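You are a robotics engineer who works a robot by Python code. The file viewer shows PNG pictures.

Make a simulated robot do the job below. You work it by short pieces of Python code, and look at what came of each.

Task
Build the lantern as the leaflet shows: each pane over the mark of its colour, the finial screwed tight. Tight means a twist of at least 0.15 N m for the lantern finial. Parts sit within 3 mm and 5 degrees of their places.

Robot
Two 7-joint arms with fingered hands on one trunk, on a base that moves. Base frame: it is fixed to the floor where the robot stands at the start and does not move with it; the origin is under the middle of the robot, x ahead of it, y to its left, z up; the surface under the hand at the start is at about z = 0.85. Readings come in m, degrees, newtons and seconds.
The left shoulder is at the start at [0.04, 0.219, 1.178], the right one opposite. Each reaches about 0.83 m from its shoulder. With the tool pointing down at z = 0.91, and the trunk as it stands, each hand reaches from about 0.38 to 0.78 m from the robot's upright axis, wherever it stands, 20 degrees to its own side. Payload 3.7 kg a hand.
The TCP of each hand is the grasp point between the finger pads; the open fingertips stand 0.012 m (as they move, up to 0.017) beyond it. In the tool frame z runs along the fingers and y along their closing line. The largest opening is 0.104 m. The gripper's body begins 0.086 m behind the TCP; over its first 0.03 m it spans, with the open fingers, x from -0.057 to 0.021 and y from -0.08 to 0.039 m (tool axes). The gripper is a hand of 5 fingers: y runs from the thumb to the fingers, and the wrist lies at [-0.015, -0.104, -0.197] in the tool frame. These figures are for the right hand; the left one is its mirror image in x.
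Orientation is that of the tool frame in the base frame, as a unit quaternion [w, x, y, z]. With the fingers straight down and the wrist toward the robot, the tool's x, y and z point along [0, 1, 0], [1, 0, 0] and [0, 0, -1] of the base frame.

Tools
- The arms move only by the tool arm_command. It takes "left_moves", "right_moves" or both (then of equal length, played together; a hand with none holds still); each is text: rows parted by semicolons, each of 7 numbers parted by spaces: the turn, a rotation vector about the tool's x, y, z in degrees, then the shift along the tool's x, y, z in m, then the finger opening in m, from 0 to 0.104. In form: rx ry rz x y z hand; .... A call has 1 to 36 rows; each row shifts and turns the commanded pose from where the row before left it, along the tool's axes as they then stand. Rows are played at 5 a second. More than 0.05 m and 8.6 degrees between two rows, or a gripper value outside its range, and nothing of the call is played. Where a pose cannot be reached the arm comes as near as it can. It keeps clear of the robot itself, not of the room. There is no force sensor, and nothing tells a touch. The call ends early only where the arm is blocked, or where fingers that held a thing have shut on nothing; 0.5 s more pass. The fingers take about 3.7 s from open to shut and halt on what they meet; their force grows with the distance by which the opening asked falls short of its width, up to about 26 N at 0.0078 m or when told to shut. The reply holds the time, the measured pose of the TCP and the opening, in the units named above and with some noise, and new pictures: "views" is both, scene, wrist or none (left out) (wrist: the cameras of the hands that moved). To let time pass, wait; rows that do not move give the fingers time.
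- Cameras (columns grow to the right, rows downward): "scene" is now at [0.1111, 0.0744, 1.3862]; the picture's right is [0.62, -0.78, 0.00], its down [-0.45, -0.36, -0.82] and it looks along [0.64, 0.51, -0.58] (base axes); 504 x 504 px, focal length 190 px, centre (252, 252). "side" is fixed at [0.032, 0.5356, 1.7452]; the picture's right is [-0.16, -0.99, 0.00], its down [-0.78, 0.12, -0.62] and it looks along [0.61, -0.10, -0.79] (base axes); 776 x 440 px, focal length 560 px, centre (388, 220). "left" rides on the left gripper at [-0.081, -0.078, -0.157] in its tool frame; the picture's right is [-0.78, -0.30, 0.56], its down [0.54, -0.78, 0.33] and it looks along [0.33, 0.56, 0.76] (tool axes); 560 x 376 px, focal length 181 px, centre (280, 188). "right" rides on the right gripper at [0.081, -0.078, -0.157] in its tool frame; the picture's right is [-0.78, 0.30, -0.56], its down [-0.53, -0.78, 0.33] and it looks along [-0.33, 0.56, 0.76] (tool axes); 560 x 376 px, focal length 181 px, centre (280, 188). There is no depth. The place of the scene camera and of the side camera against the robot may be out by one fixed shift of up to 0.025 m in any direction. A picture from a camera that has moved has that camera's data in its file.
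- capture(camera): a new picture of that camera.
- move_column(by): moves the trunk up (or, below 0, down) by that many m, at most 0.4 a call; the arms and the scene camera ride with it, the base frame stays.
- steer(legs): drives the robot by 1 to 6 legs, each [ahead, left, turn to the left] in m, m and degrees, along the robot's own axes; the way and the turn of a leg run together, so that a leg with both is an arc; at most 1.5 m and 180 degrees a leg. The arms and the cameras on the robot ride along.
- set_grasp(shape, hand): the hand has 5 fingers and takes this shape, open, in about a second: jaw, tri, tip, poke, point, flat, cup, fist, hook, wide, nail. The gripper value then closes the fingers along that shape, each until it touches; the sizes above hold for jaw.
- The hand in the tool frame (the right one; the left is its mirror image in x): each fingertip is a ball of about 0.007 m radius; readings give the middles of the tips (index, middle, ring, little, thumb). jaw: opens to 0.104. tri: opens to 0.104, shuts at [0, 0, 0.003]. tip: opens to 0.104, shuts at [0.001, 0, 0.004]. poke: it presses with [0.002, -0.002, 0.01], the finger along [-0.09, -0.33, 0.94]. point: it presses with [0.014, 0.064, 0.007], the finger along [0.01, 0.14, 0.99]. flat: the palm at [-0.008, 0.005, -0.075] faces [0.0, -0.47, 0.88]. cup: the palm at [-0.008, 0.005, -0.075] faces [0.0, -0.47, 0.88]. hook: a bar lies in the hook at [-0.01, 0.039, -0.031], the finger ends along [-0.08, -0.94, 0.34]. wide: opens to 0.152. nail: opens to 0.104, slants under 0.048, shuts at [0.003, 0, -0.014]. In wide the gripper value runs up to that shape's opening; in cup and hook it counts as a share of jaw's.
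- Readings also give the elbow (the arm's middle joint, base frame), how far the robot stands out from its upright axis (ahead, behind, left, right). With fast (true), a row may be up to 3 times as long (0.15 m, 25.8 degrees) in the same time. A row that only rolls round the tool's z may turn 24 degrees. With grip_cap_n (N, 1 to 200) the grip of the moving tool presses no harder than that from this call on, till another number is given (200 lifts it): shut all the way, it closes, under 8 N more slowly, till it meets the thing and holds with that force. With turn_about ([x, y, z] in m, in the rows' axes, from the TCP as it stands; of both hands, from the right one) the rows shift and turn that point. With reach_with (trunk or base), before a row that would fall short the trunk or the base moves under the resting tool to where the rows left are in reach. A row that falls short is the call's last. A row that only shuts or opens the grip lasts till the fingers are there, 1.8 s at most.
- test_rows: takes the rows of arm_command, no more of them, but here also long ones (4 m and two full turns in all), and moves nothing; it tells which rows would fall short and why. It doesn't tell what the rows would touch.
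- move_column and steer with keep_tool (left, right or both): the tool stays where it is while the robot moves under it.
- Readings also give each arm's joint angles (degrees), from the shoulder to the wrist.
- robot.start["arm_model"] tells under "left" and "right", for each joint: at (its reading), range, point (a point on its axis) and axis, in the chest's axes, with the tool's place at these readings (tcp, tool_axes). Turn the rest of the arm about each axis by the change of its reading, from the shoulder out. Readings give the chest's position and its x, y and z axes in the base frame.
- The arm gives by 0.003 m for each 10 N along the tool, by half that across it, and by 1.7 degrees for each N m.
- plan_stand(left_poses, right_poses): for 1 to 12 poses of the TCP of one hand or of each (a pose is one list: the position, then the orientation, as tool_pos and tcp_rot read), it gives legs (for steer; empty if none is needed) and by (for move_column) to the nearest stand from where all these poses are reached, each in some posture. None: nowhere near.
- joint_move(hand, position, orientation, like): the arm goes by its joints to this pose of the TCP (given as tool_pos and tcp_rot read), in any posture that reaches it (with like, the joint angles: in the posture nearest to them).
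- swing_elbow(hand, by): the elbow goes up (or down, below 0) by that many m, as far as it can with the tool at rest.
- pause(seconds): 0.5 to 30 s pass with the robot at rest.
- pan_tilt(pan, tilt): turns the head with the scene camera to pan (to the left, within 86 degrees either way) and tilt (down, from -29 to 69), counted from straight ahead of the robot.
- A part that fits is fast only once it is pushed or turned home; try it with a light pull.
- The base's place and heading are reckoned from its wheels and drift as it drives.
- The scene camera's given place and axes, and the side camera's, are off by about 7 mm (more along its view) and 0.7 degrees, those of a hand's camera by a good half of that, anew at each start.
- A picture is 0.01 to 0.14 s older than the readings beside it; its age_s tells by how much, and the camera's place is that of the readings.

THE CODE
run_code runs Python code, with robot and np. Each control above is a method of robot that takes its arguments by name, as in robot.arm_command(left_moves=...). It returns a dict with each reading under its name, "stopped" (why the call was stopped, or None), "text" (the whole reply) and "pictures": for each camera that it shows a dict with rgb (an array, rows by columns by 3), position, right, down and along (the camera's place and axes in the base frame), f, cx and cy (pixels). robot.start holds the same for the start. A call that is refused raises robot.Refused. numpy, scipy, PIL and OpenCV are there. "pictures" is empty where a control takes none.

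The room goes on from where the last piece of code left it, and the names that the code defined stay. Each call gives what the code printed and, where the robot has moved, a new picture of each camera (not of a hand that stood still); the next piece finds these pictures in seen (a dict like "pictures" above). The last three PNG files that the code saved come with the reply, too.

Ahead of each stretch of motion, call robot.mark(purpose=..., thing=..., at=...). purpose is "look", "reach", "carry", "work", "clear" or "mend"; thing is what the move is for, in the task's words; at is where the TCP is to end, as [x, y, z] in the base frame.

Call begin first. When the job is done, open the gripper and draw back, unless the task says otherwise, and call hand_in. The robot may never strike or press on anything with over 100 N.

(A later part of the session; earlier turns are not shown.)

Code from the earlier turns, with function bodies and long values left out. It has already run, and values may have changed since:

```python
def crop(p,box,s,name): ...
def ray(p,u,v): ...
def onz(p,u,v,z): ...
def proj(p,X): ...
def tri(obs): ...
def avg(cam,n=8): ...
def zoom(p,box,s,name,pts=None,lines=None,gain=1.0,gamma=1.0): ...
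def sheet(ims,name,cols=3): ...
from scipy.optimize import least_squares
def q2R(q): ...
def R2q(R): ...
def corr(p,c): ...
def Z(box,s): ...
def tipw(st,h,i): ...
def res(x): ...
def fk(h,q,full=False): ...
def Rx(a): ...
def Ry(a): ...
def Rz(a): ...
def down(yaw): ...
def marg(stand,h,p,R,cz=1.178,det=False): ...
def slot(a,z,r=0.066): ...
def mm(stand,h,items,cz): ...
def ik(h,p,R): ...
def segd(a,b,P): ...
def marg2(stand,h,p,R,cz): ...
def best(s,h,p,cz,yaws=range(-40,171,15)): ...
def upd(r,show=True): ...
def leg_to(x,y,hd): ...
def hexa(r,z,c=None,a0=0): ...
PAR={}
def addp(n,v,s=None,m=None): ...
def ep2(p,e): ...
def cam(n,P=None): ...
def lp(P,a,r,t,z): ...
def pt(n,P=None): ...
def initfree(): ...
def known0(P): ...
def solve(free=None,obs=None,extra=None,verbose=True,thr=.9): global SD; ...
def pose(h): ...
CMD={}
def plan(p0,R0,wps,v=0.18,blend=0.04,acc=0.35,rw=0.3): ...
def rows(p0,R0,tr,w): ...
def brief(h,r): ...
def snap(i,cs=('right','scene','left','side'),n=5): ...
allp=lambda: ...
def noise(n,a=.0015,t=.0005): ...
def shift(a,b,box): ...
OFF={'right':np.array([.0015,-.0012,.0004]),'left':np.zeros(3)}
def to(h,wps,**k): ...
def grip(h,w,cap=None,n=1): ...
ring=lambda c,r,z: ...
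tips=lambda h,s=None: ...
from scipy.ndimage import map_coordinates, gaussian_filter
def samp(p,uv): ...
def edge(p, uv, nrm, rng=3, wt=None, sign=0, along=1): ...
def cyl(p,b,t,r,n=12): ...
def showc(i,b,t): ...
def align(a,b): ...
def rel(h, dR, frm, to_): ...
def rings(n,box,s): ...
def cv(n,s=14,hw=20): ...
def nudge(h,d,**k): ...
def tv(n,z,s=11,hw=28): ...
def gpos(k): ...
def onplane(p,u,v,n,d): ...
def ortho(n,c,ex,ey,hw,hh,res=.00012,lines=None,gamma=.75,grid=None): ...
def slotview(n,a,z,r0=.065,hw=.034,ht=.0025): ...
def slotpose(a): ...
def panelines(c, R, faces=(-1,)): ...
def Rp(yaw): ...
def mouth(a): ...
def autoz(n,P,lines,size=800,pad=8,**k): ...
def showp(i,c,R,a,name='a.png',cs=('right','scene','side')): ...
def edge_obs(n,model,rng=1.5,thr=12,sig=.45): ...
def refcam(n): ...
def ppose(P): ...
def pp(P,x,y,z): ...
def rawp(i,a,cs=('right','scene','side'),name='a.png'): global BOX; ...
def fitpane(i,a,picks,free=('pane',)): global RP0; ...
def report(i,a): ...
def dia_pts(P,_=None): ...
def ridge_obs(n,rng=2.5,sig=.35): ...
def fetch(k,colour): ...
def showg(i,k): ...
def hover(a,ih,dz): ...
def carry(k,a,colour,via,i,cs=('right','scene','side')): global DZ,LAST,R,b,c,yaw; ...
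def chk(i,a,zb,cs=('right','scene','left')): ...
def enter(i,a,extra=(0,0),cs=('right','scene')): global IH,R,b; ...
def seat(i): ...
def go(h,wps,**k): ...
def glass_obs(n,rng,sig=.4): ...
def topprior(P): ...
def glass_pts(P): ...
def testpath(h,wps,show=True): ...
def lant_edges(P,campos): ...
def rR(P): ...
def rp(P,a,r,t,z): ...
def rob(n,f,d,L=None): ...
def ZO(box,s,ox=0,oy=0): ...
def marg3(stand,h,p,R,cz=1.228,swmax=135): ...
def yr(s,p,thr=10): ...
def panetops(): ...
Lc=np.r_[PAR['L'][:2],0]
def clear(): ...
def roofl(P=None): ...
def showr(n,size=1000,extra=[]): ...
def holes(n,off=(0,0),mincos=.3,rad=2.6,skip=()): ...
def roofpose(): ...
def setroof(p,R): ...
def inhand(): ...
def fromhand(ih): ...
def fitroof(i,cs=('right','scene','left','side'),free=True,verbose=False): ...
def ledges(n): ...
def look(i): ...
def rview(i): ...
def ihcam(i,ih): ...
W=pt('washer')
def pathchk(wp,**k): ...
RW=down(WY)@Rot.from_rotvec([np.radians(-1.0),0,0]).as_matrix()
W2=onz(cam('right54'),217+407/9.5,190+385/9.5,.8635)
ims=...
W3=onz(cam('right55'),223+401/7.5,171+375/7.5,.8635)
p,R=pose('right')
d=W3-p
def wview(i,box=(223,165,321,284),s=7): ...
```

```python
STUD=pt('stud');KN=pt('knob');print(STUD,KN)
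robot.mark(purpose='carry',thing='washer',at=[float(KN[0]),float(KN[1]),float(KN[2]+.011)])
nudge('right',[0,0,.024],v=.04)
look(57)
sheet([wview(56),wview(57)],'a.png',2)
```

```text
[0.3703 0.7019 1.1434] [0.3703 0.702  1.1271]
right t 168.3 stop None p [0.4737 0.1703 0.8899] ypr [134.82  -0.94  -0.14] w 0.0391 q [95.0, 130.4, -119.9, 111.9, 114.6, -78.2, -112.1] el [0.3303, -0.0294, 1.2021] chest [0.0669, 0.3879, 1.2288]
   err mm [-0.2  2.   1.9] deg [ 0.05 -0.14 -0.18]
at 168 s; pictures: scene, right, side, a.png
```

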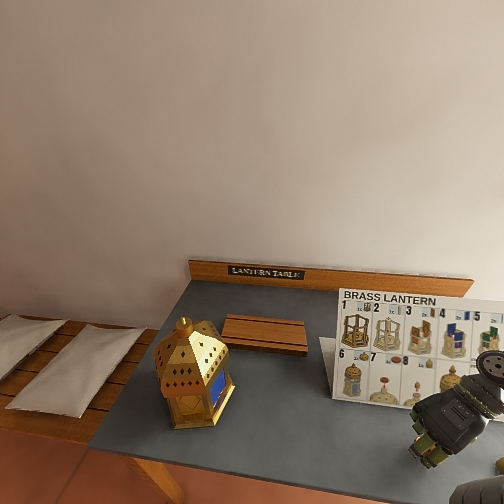

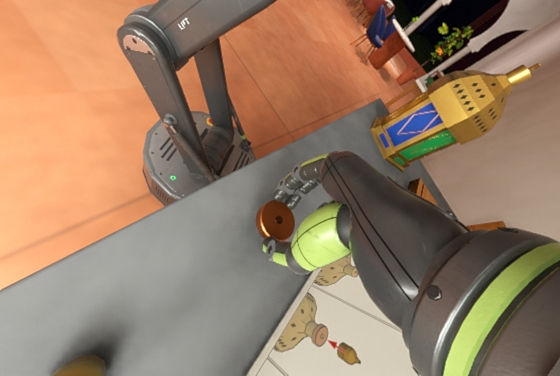

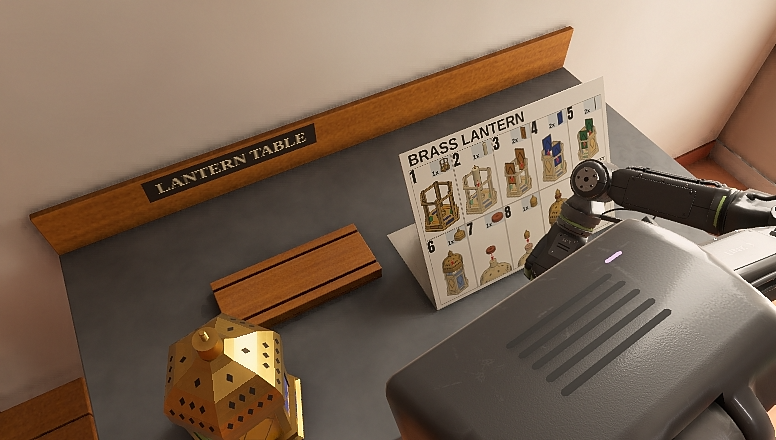

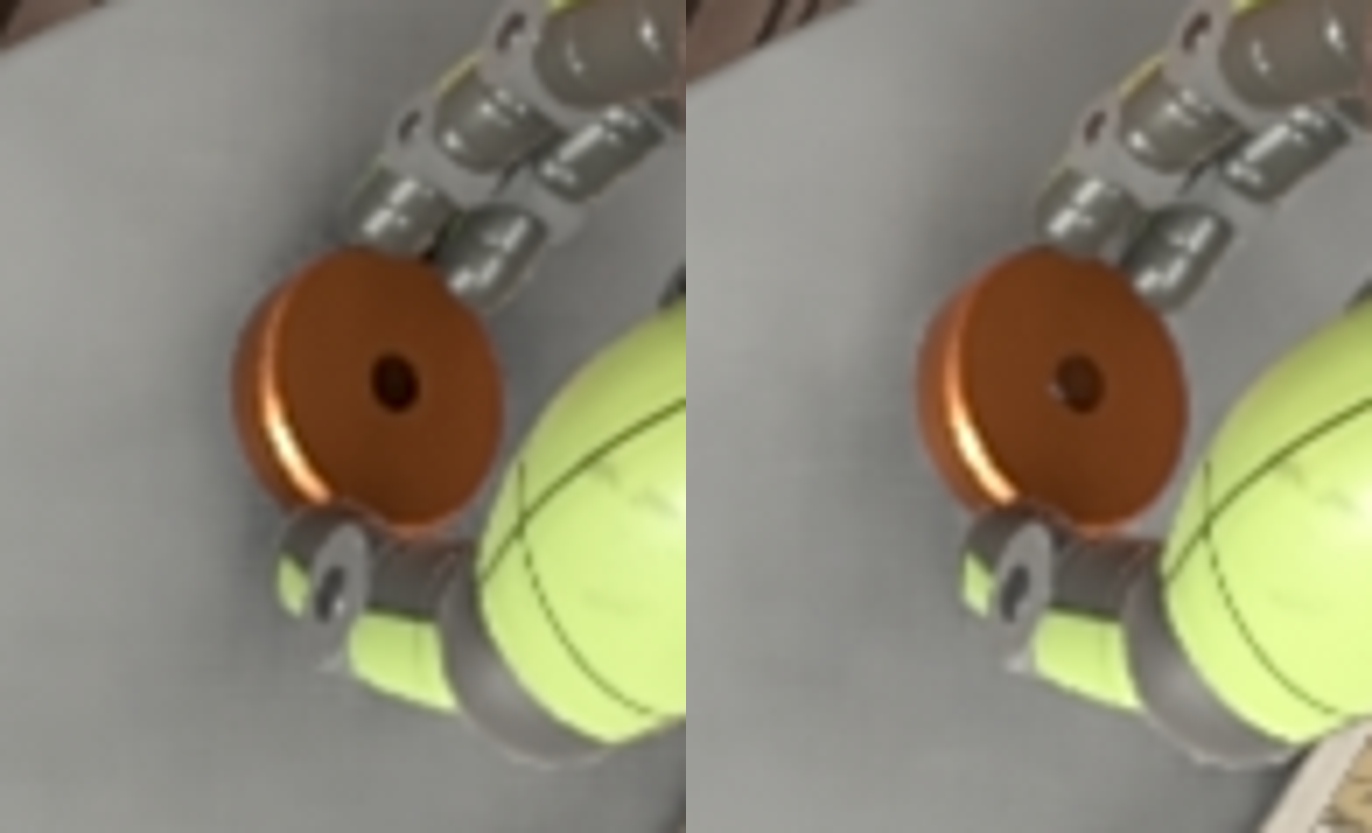

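```python
for i in (55,56,57):
    for c in ('scene','right','left'):
        for it in range(3): solve(['n_%s%d'%(c,i)],holes(c+str(i),rad=4 if it==0 else 1.2),[],verbose=False)
print(PAR['n_right57'],PAR['n_right56'],PAR['n_right55'])
def studl(): return [ring(KN,.016,KN[2]),ring(KN,.004,KN[2]),ring(STUD,.004,STUD[2])]
ims=[autoz(n,ring(KN,.02,KN[2]-.01)+ring(KN,.012,KN[2]+.022),l,size=600,gamma=.8,pad=3) for l in (studl(),None) for n in('right57','scene57','side57')]
sheet(ims,'a.png',3)
zoom(cam('right57'),(265,285,385,376),10,'b.png')
```

```text
[-0.0014 -0.0006 -0.0002 -0.0004  0.0002  0.0001] [-0.0038 -0.0016 -0.0011 -0.0005  0.0001  0.0003] [-0.0055 -0.0016  0.0004 -0.0003  0.0004  0.0003]
right57 (510, 53, 552, 87) 14.0
scene57 (171, 308, 198, 339) 19.0
side57 (187, 318, 228, 362) 13.5
right57 (510, 53, 552, 87) 14.0
scene57 (171, 308, 198, 339) 19.0
side57 (187, 318, 228, 362) 13.5
at 168 s; pictures: a.png, b.png
```

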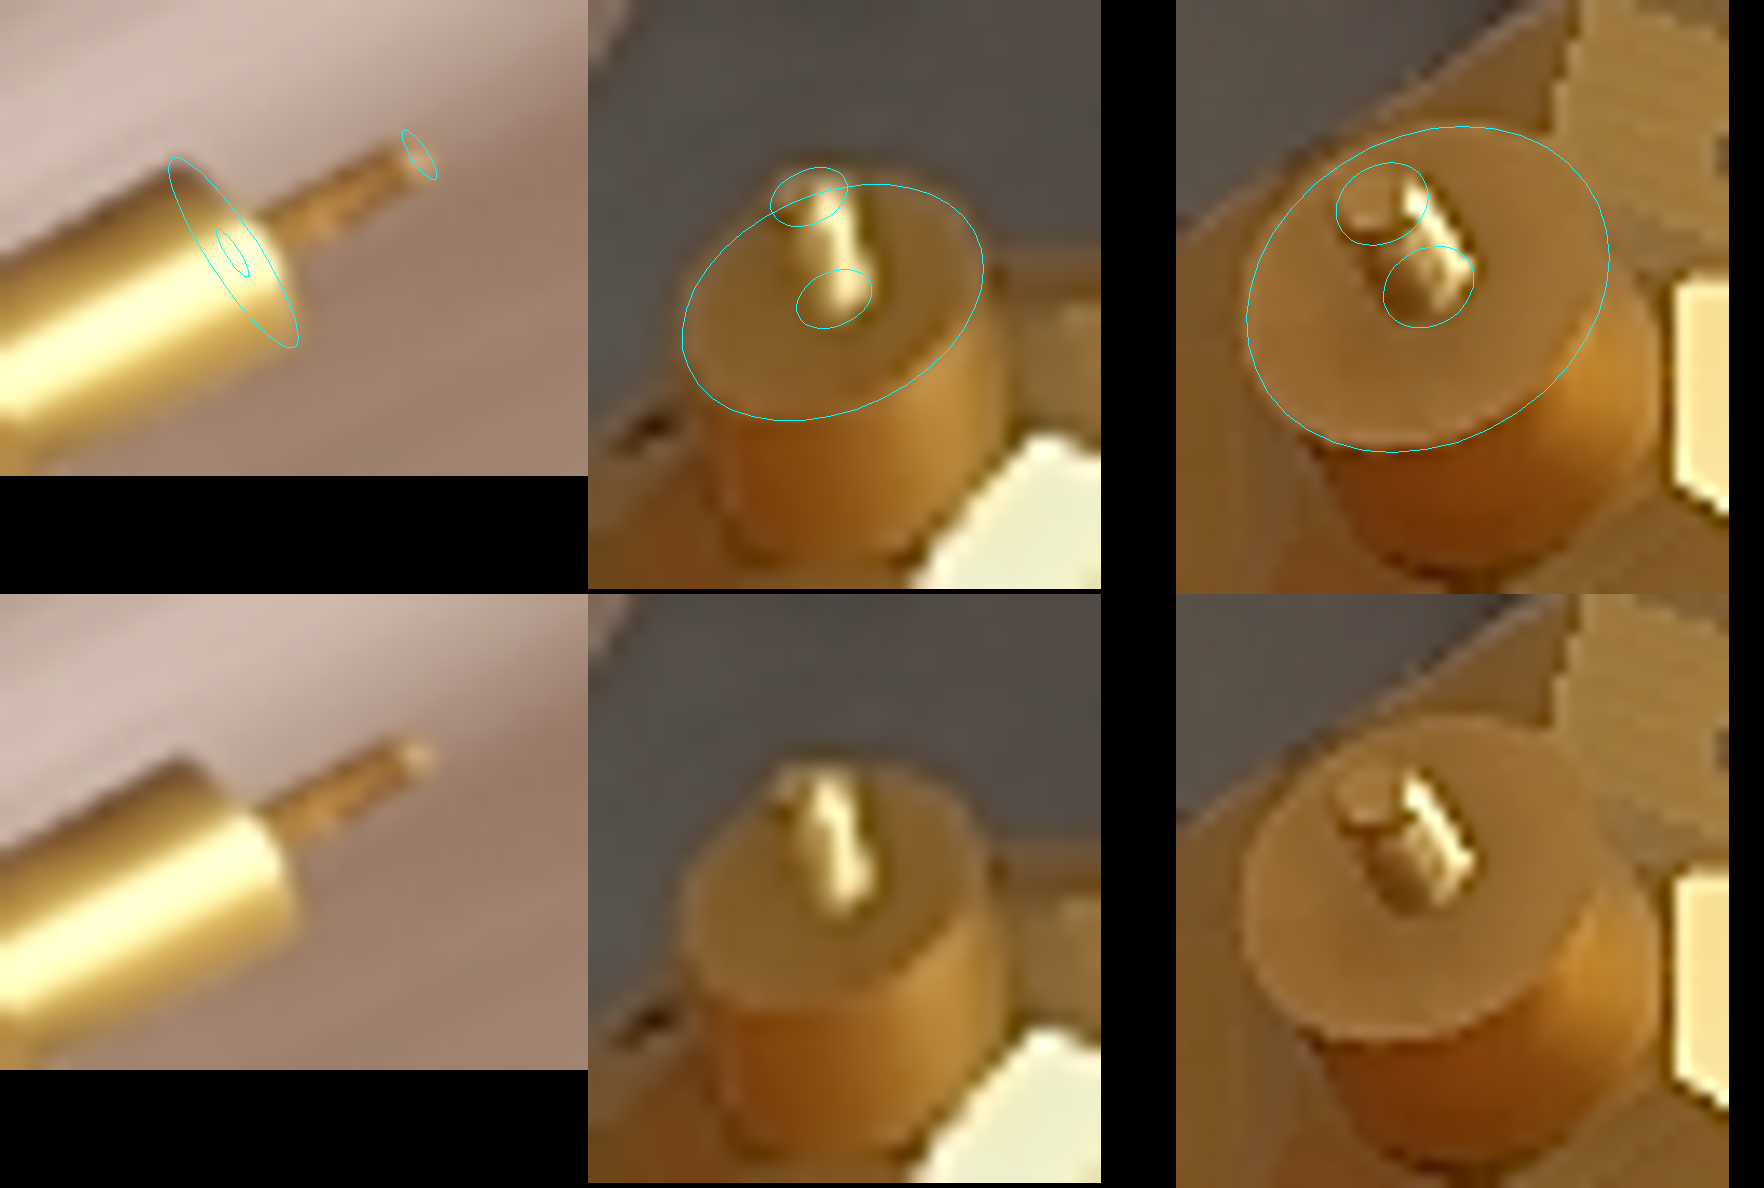

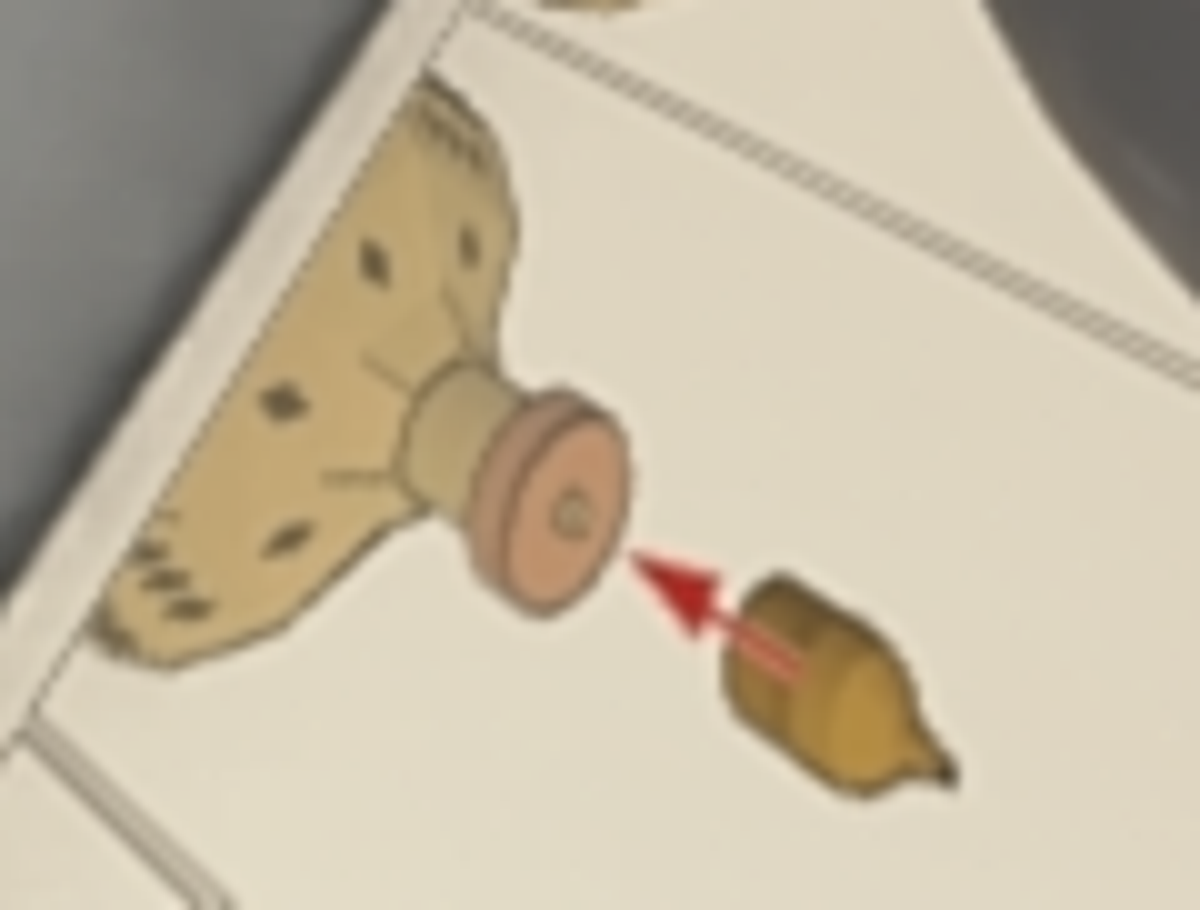

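```python
p,R=pose('right');c57=cam('right57',{**PAR,'n_right57':np.zeros(6)})
Wh=R.T@(onz(c57,279.3,219.7,p[2]+.001)-p);print(Wh)
Wh[:2]=(Wh[:2]+[0,.0028])/2
tp=np.array([STUD[0],STUD[1],0])-RW@Wh;tp[2]=1.1595
OFF['right']=np.array([-.0005,.001,.0005])
wp=[(np.array([.457,.367,.985]),RW),(np.array([.425,.58,1.165]),RW),(tp+[.004,-.01,.022]-OFF['right'],RW),(tp-OFF['right'],RW)]
tr=pathchk(wp,blend=[.08,.06,.02],acc=.25)
for p,R in tr[-10:]: print(p.round(3),round(np.linalg.norm(p[:2]-Lc[:2]),3))
go('right',wp,blend=[.08,.06,.02],acc=.25)
def tie(i,cs=('scene','right','left')):
    for c in cs:
        for it in range(3):
            ob=holes(c+str(i),rad=4 if it==0 else 1.2)
            if len(ob)>3: solve(['n_%s%d'%(c,i)],ob,[],verbose=False)
        print(c,len(ob),PAR['n_%s%d'%(c,i)])
look(58);tie(58)
def wsheet(i,l=None,name='a.png',z0=-.005,z1=.04):
    ims=[autoz(n+str(i),ring(KN,.03,KN[2]+z0)+ring(KN,.03,KN[2]+z1),ll,size=640,gamma=.8,pad=3) for ll in (studl()+(l or []),None) for n in('right','scene','side')]
    sheet(ims,name,3)
wsheet(58)
```

```text
[ 0.0013  0.0026 -0.001 ]
22 rows; wrist-shoulder 0.286 leaflet 0.036 every row is in reach
[0.438 0.495 1.093] 0.219
[0.434 0.521 1.115] 0.192
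[0.429 0.548 1.137] 0.165
[0.422 0.577 1.155] 0.136
[0.412 0.608 1.167] 0.103
[0.399 0.64  1.174] 0.069
[0.386 0.67  1.178] 0.037
[0.377 0.691 1.175] 0.014
[0.374 0.698 1.163] 0.007
[0.373 0.699 1.159] 0.005
right t 173.8 stop None p [0.3728 0.702  1.1589] ypr [134.82  -1.23  -0.01] w 0.0391 q [111.4, 36.1, -95.1, 99.0, 124.0, -59.7, -26.3] el [0.5518, 0.3585, 1.3269] chest [0.0675, 0.3932, 1.2293]
   err mm [-0.3  2.6 -0.1] deg [ 0.18  0.16 -0.18]
scene 20 [ 0.0018  0.0031 -0.0003  0.0002 -0.0001  0.0012]
right 17 [ 0.0019 -0.0009 -0.0003 -0.0008 -0.0006  0.0001]
left 17 [-0.0047  0.0002 -0.0009 -0.0003  0.0002 -0.    ]
right58 (233, 187, 308, 257) 8.5
scene58 (162, 296, 203, 342) 13.5
side58 (167, 298, 235, 368) 9.0
right58 (233, 187, 308, 257) 8.5
scene58 (162, 296, 203, 342) 13.5
side58 (167, 298, 235, 368) 9.0
at 174 s; pictures: scene, right, left, side, a.png
```

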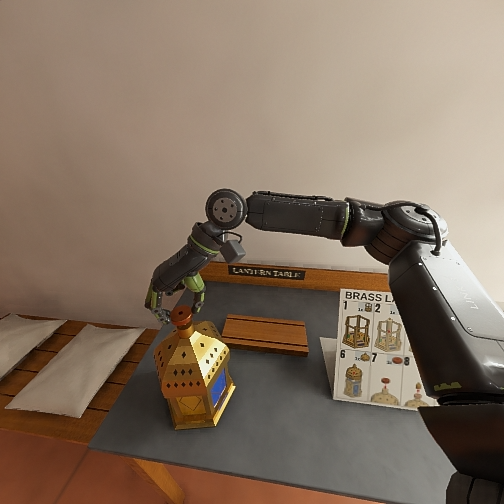

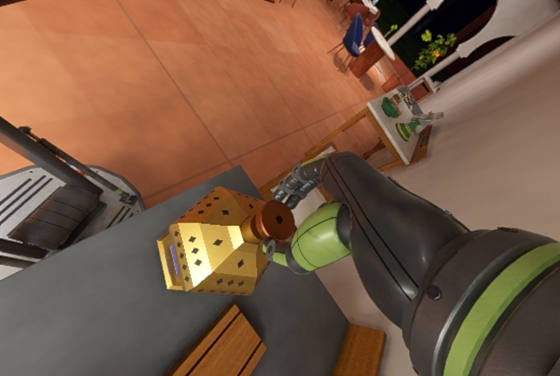

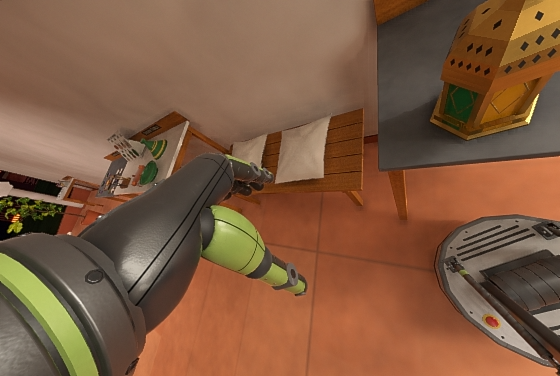

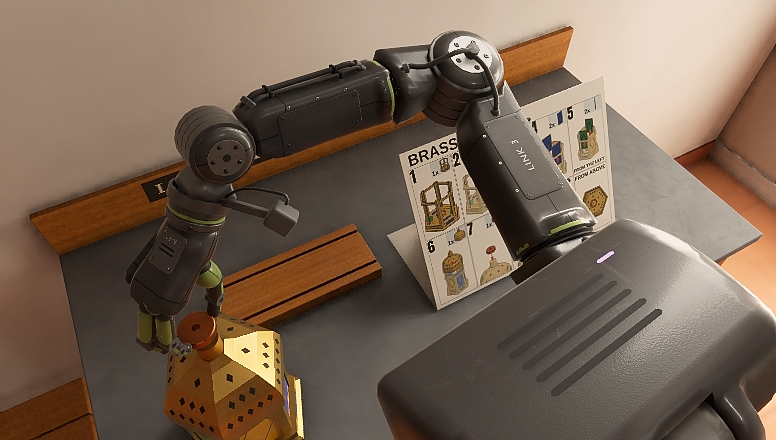

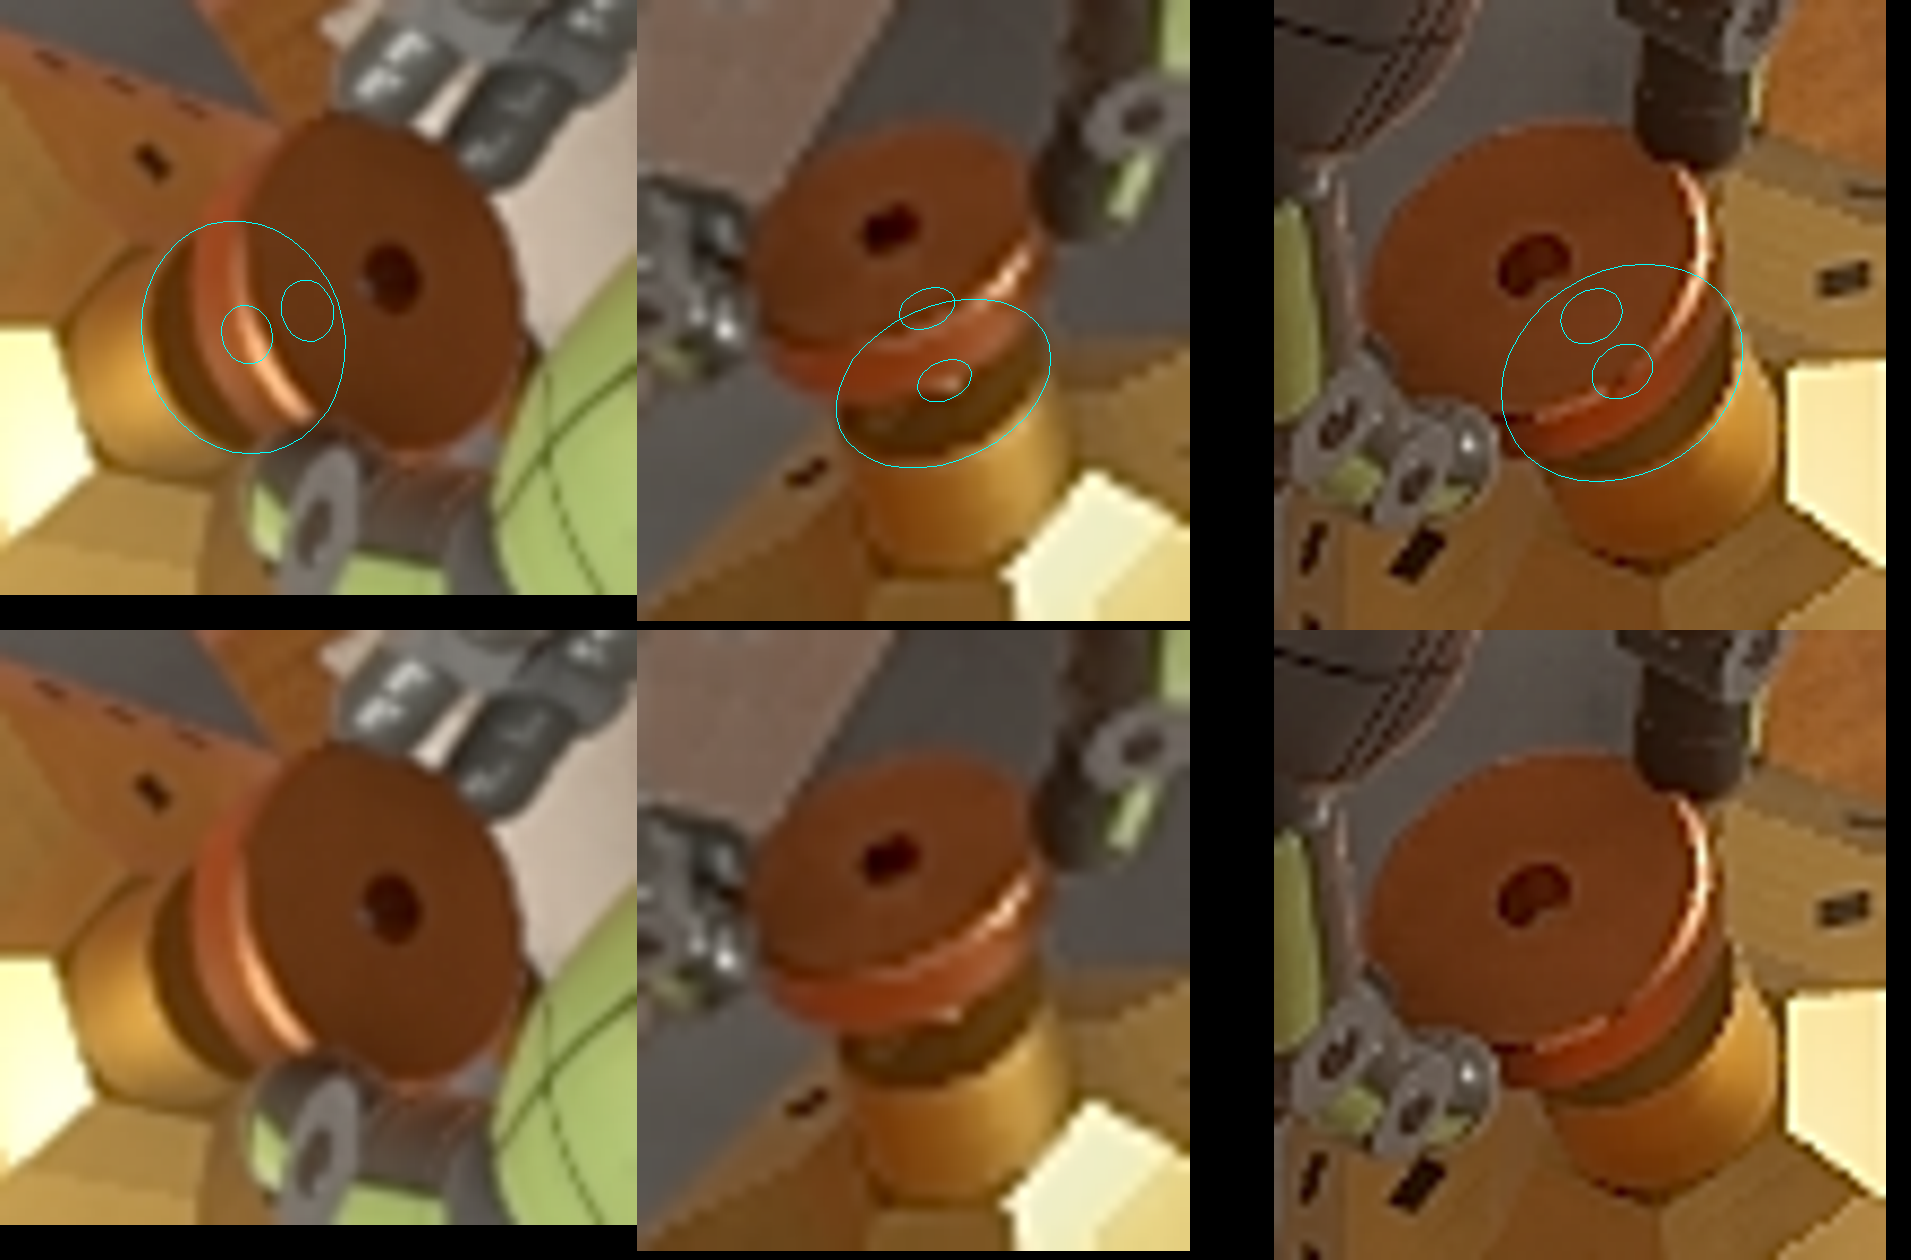

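```python
def circ_edges(n,c,r,angs,rng=2.,mins=8):
    p=cam(n);G=[gaussian_filter(p['rgb'][...,k].astype(float),.5) for k in range(3)];out=[]
    for a in angs:
        a_=np.radians(a);X=lambda t:np.array(c)+r*np.array([np.cos(t),np.sin(t),0])
        uv=proj(p,X(a_));tg=proj(p,X(a_+.01))-uv;nr=np.array([tg[1],-tg[0]])/np.linalg.norm(tg)
        s=np.arange(-rng,rng+.01,.1);P_=uv+s[:,None]*nr
        I=np.stack([map_coordinates(g,[P_[:,1]-.5,P_[:,0]-.5],order=3) for g in G],1);g=np.linalg.norm(np.gradient(I,.1,axis=0),axis=1);k=g.argmax()
        if 1<k<len(s)-2 and g[k]>mins: out.append((n,a_,P_[k],nr))
    return out
def circ_fit(E,c,r,fixr=False):
    cs={n:cam(n) for n in set(e[0] for e in E)}
    def f(x): return [(proj(cs[n],x[:3]+x[3]*np.array([np.cos(a),np.sin(a),0]))-uv)@nr/.25 for n,a,uv,nr in E]+[(x[3]-r)/(1e-5 if fixr else .002)]
    s=least_squares(f,np.r_[c,r],loss='soft_l1',x_scale='jac');sd=np.sqrt(np.diag(np.linalg.pinv(s.jac.T@s.jac)))
    print('circle',s.x,'sd',(sd*1000).round(2),'n',len(E),'med',np.median(np.abs(s.fun)).round(2));return s.x
def near(n,c,half=70,st=8):
    d=cam(n)['position']-c;a=np.degrees(np.arctan2(d[1],d[0]));return np.arange(a-half,a+half+.1,st)
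def blob(n,uv,rr):
    p=cam(n);g=p['rgb'].astype(float).sum(2);uv=np.array(uv,float)
    s=np.arange(-rr,rr+.01,.2);X,Y=np.meshgrid(s,s);D=np.hypot(X,Y)
    for it in range(6):
        I=map_coordinates(g,[uv[1]+Y-.5,uv[0]+X-.5],order=1);bg=np.median(I[(D>rr*.8)&(D<=rr)]);mn=np.median(I[D<rr*.3])
        w=np.clip(np.abs(bg-I)/abs(bg-mn)*2-.5,0,1)*(D<rr);uv=uv+[(w*X).sum()/w.sum(),(w*Y).sum()/w.sum()]
    return uv
def tri3(obs,x0):
    s=least_squares(lambda x:np.concatenate([proj(cam(n),x)-uv for n,uv in obs]),np.array(x0,float),x_scale='jac');print('tri',s.x,'res',s.fun.round(2));return s.x
k=KN+[0,0,.001]
for it in range(2):
    E=circ_edges('scene57',k,.016,range(0,360,10))+circ_edges('side57',k,.016,range(0,360,10))+circ_edges('right58',k,.016,near('right58',k,55))+circ_edges('scene58',k,.016,near('scene58',k,60))+circ_edges('side58',k,.016,near('side58',k,60))+circ_edges('right52',k,.016,range(0,360,10))
    x=circ_fit(E,k,.016);k=x[:3]
KN=k.copy();KR=x[3];STUD=KN+[0,0,.016]
for n in ('scene57','side57','right58','scene58','side58','right52'):
    e=[(proj(cam(n),KN+KR*np.array([np.cos(a),np.sin(a),0]))-uv)@nr for m,a,uv,nr in E if m==n];print(n,np.round(e,1))
ob=[('right58',blob('right58',(233+391/8.5,187+280/8.5),7)),('scene58',blob('scene58',(162+(890-637)/13.5,296+228/13.5),4.5)),('side58',blob('side58',(167+(1535-1274)/9,298+266/9),7))]
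print(ob);WT=tri3(ob,[.37,.70,1.16]);print((WT-KN)*1000)
wl=lambda c:[ring(c,.0043,c[2]),ring(c,.0205,c[2]),ring(c,.022,c[2]-.0105)]
wsheet(58,wl(WT))
```

```text
circle [0.3703 0.7024 1.1285 0.0161] sd [0.13 0.11 0.23 0.04] n 149 med 0.63
circle [0.3702 0.7023 1.1286 0.0161] sd [0.13 0.11 0.24 0.05] n 147 med 0.64
scene57 [-0.2  0.1  0.2  0.2 -0.  -1.   0.7 -0.5 -0.  -0.1 -0.   0.1 -0.  -0.2
 -0.2 -0.1 -0.2  0.2  0.2  0.5  0.4  0.4  0.5  0.1  0.2  0.3  0.1  0.1
 -0.1  1.   0.5  0.4  0.2 -0.  -0.  -0. ]
side57 [-0.1 -0.3 -0.2 -0.2  0.1 -0.3 -0.1 -0.1 -0.2 -0.3 -0.2 -0.  -0.   0.2
  0.2  0.4  0.1 -0.   0.1  0.2  0.   0.   0.   0.1 -0.1 -0.1  0.3 -0.5
 -0.3 -0.2  0.4 -0.3 -0.1 -0.2]
right58 [-0.4 -0.2 -0.1 -0.3  0.1 -0.1 -0.2  0.  -0.1  0.  -0.1 -0.   0.1  0.1]
scene58 [ 0.2  0.1  0.1 -0.1 -0.1 -0.1  0.1 -0.1 -0.1  0.1 -0.  -0.  -0.1 -0.2
 -0.3 -0.2]
side58 [ 0.4 -1.8 -0.  -0.  -0.   0.1  0.  -0.1  0.   0.   0.   0.  -0.1 -0.1
 -0.3 -0.1]
right52 [-1.9  0.4 -0.6  0.2  0.3  0.3  0.3  0.9 -0.2  0.2  0.3  0.3  0.1 -0.1
 -0.1 -0.3 -0.3 -0.2 -0.2 -0.1  0.  -0.2  1.   0.4 -0.6  0.6  1.2  1.6
  0.7  0.6  1.6]
[('right58', array([279.3604, 219.6783])), ('scene58', array([180.738 , 313.0565])), ('side58', array([195.7701, 327.2955]))]
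tri [0.3704 0.7054 1.1589] res [ 0.06 -0.01  0.17 -0.15  0.03  0.16]
[ 0.1467  3.0674 30.277 ]
right58 (233, 187, 309, 257) 8.0
scene58 (162, 296, 203, 341) 14.0
side58 (166, 297, 235, 367) 9.0
right58 (233, 187, 309, 257) 8.0
scene58 (162, 296, 203, 341) 14.0
side58 (166, 297, 235, 367) 9.0
at 174 s; pictures: a.png
```

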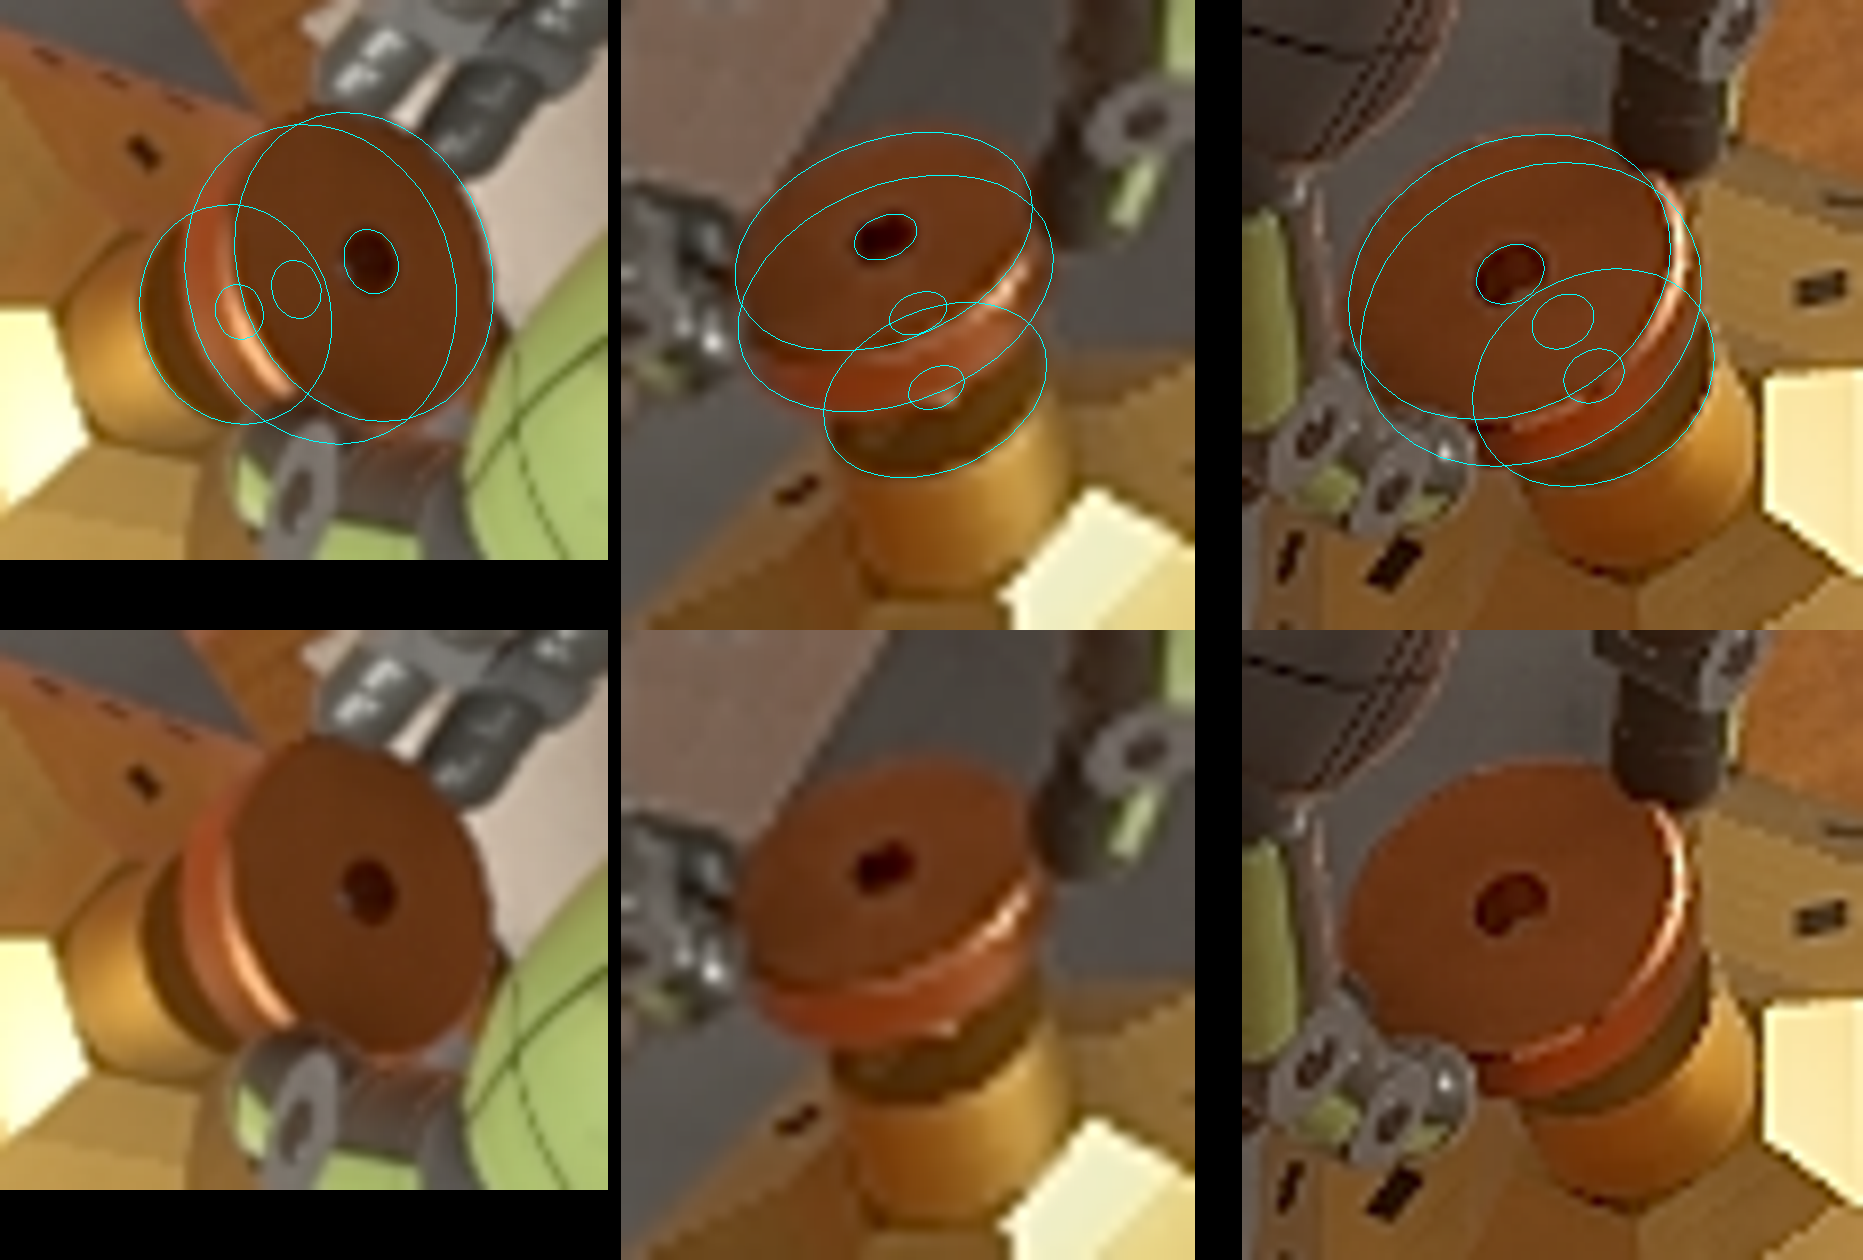

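```python
def wmeas(i,guess):
    look(i);tie(i,('scene','right'))
    ob=[('right%d'%i,blob('right%d'%i,(279.36,219.68),7)),('scene%d'%i,blob('scene%d'%i,proj(cam('scene%d'%i),guess),4.5)),('side%d'%i,blob('side%d'%i,proj(cam('side%d'%i),guess),7))]
    w=tri3(ob,guess);print('offset mm',((w-KN)*1000).round(2),'in hand px',ob[0][1]);wsheet(i,wl(w));print('roof shift',shift('side57','side%d'%i,(170,385,272,425)));return w
d=np.array([KN[0]-WT[0],KN[1]-WT[1]+.0002,-.001])
nudge('right',d,v=.02)
WT=wmeas(59,WT+d)
```

```text
right t 174.6 stop None p [0.3723 0.6988 1.1598] ypr [134.92  -1.13   0.03] w 0.0391 q [112.2, 36.7, -96.0, 100.0, 124.6, -59.1, -26.4] el [0.5543, 0.354, 1.3297] chest [0.0674, 0.3933, 1.2294]
   err mm [-0.7  2.2  1.8] deg [ 0.07  0.11 -0.08]
scene 20 [ 0.0015  0.0035  0.0002  0.0002 -0.0001  0.0013]
right 17 [ 0.0001  0.0009 -0.0007  0.0001  0.0003  0.0009]
tri [0.3694 0.7019 1.1588] res [ 0.32  0.09  0.02 -0.13  0.3   0.32]
offset mm [-0.84 -0.38 30.19] in hand px [279.2133 219.7612]
right59 (237, 187, 311, 257) 8.5
scene59 (162, 296, 203, 341) 14.0
side59 (166, 297, 235, 367) 9.0
right59 (237, 187, 311, 257) 8.5
scene59 (162, 296, 203, 341) 14.0
side59 (166, 297, 235, 367) 9.0
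roof shift (array([ 0.0099, -0.0153], dtype=float32), 0.997)
at 175 s; pictures: scene, right, side, a.png
```

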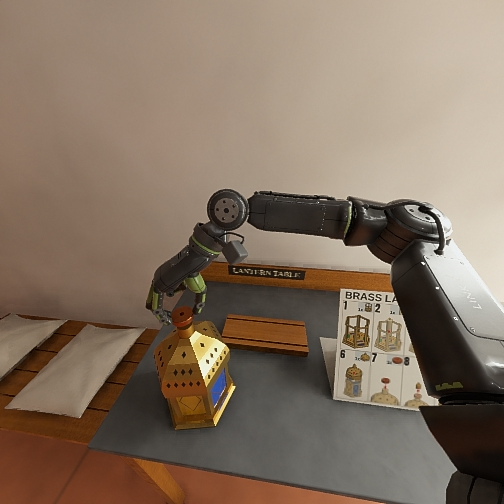

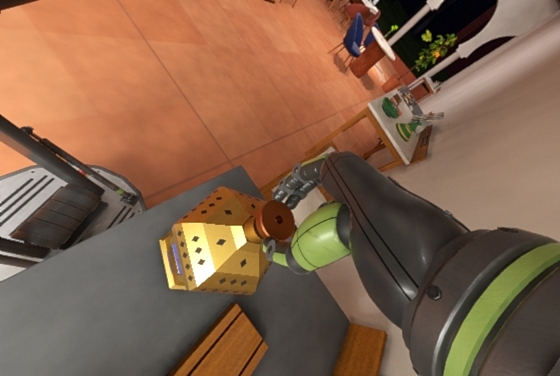

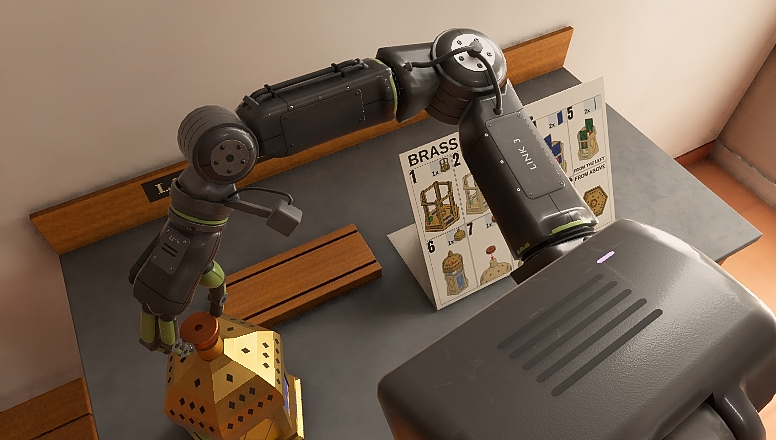

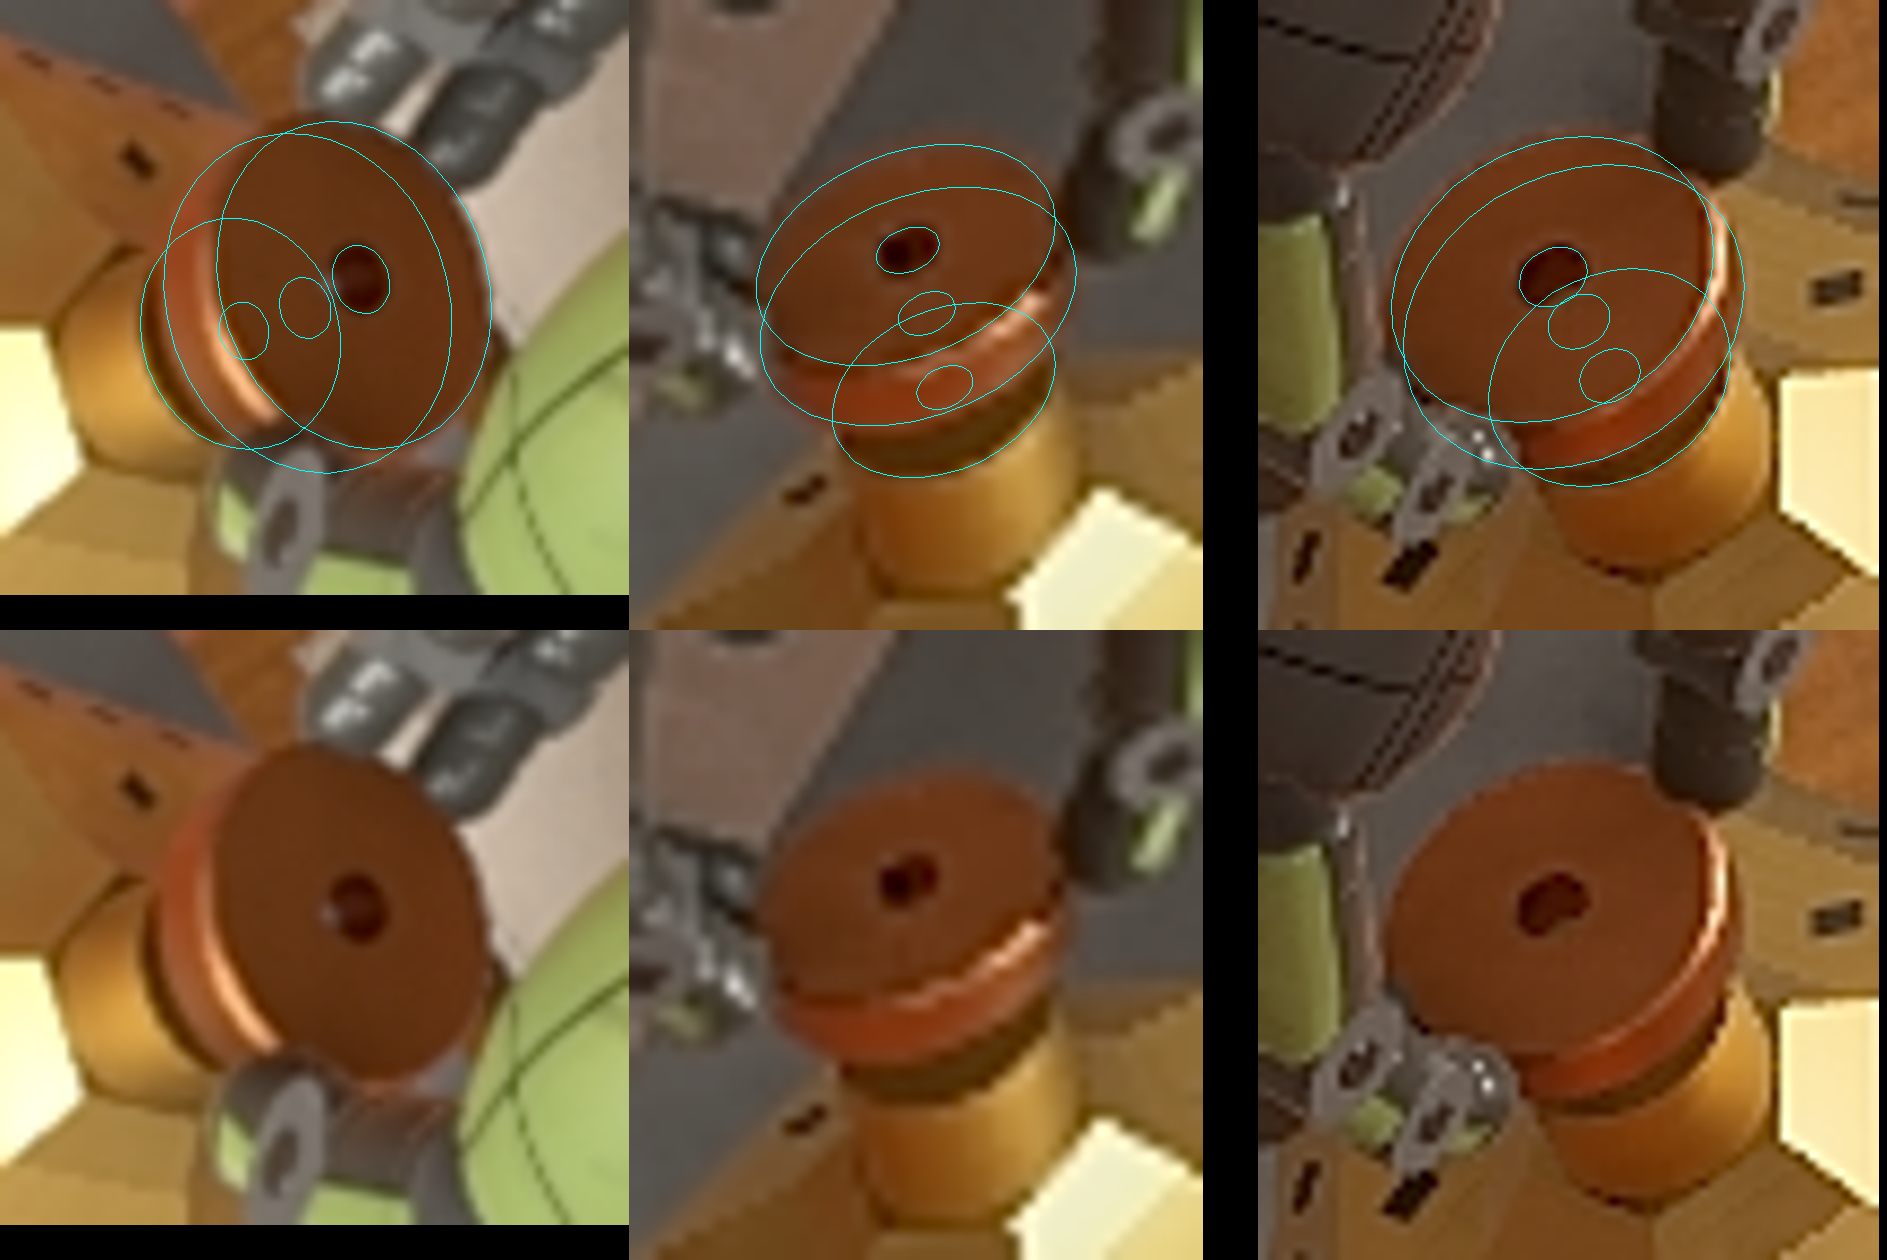

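```python
d=np.array([.0005,.0002,-.0055])
p,R=CMD['right']
go('right',[(p+[d[0],d[1],-.001],R),(p+d,R)],v=.012,blend=.001)
WT=wmeas(60,WT+d)
```

```text
right t 175.4 stop None p [0.3716 0.6977 1.1544] ypr [134.92  -1.13   0.03] w 0.0395 q [111.6, 36.9, -96.2, 100.5, 123.9, -58.5, -26.3] el [0.5545, 0.3523, 1.3272] chest [0.0676, 0.3936, 1.2294]
   err mm [-1.9  0.9  1.9] deg [ 0.07  0.11 -0.08]
scene 20 [ 0.0017  0.0034 -0.      0.0002 -0.0001  0.0012]
right 17 [-0.0002  0.0006 -0.0007  0.0001  0.0004  0.0005]
tri [0.3697 0.7011 1.153 ] res [-0.11 -0.05  0.09  0.   -0.13 -0.07]
offset mm [-0.55 -1.22 24.43] in hand px [279.6276 219.9274]
right60 (239, 185, 315, 256) 8.0
scene60 (162, 296, 203, 341) 14.0
side60 (166, 297, 235, 367) 9.0
right60 (239, 185, 315, 256) 8.0
scene60 (162, 296, 203, 341) 14.0
side60 (166, 297, 235, 367) 9.0
roof shift (array([ 0.023 , -0.0023], dtype=float32), 0.997)
at 175 s; pictures: scene, right, side, a.png
```

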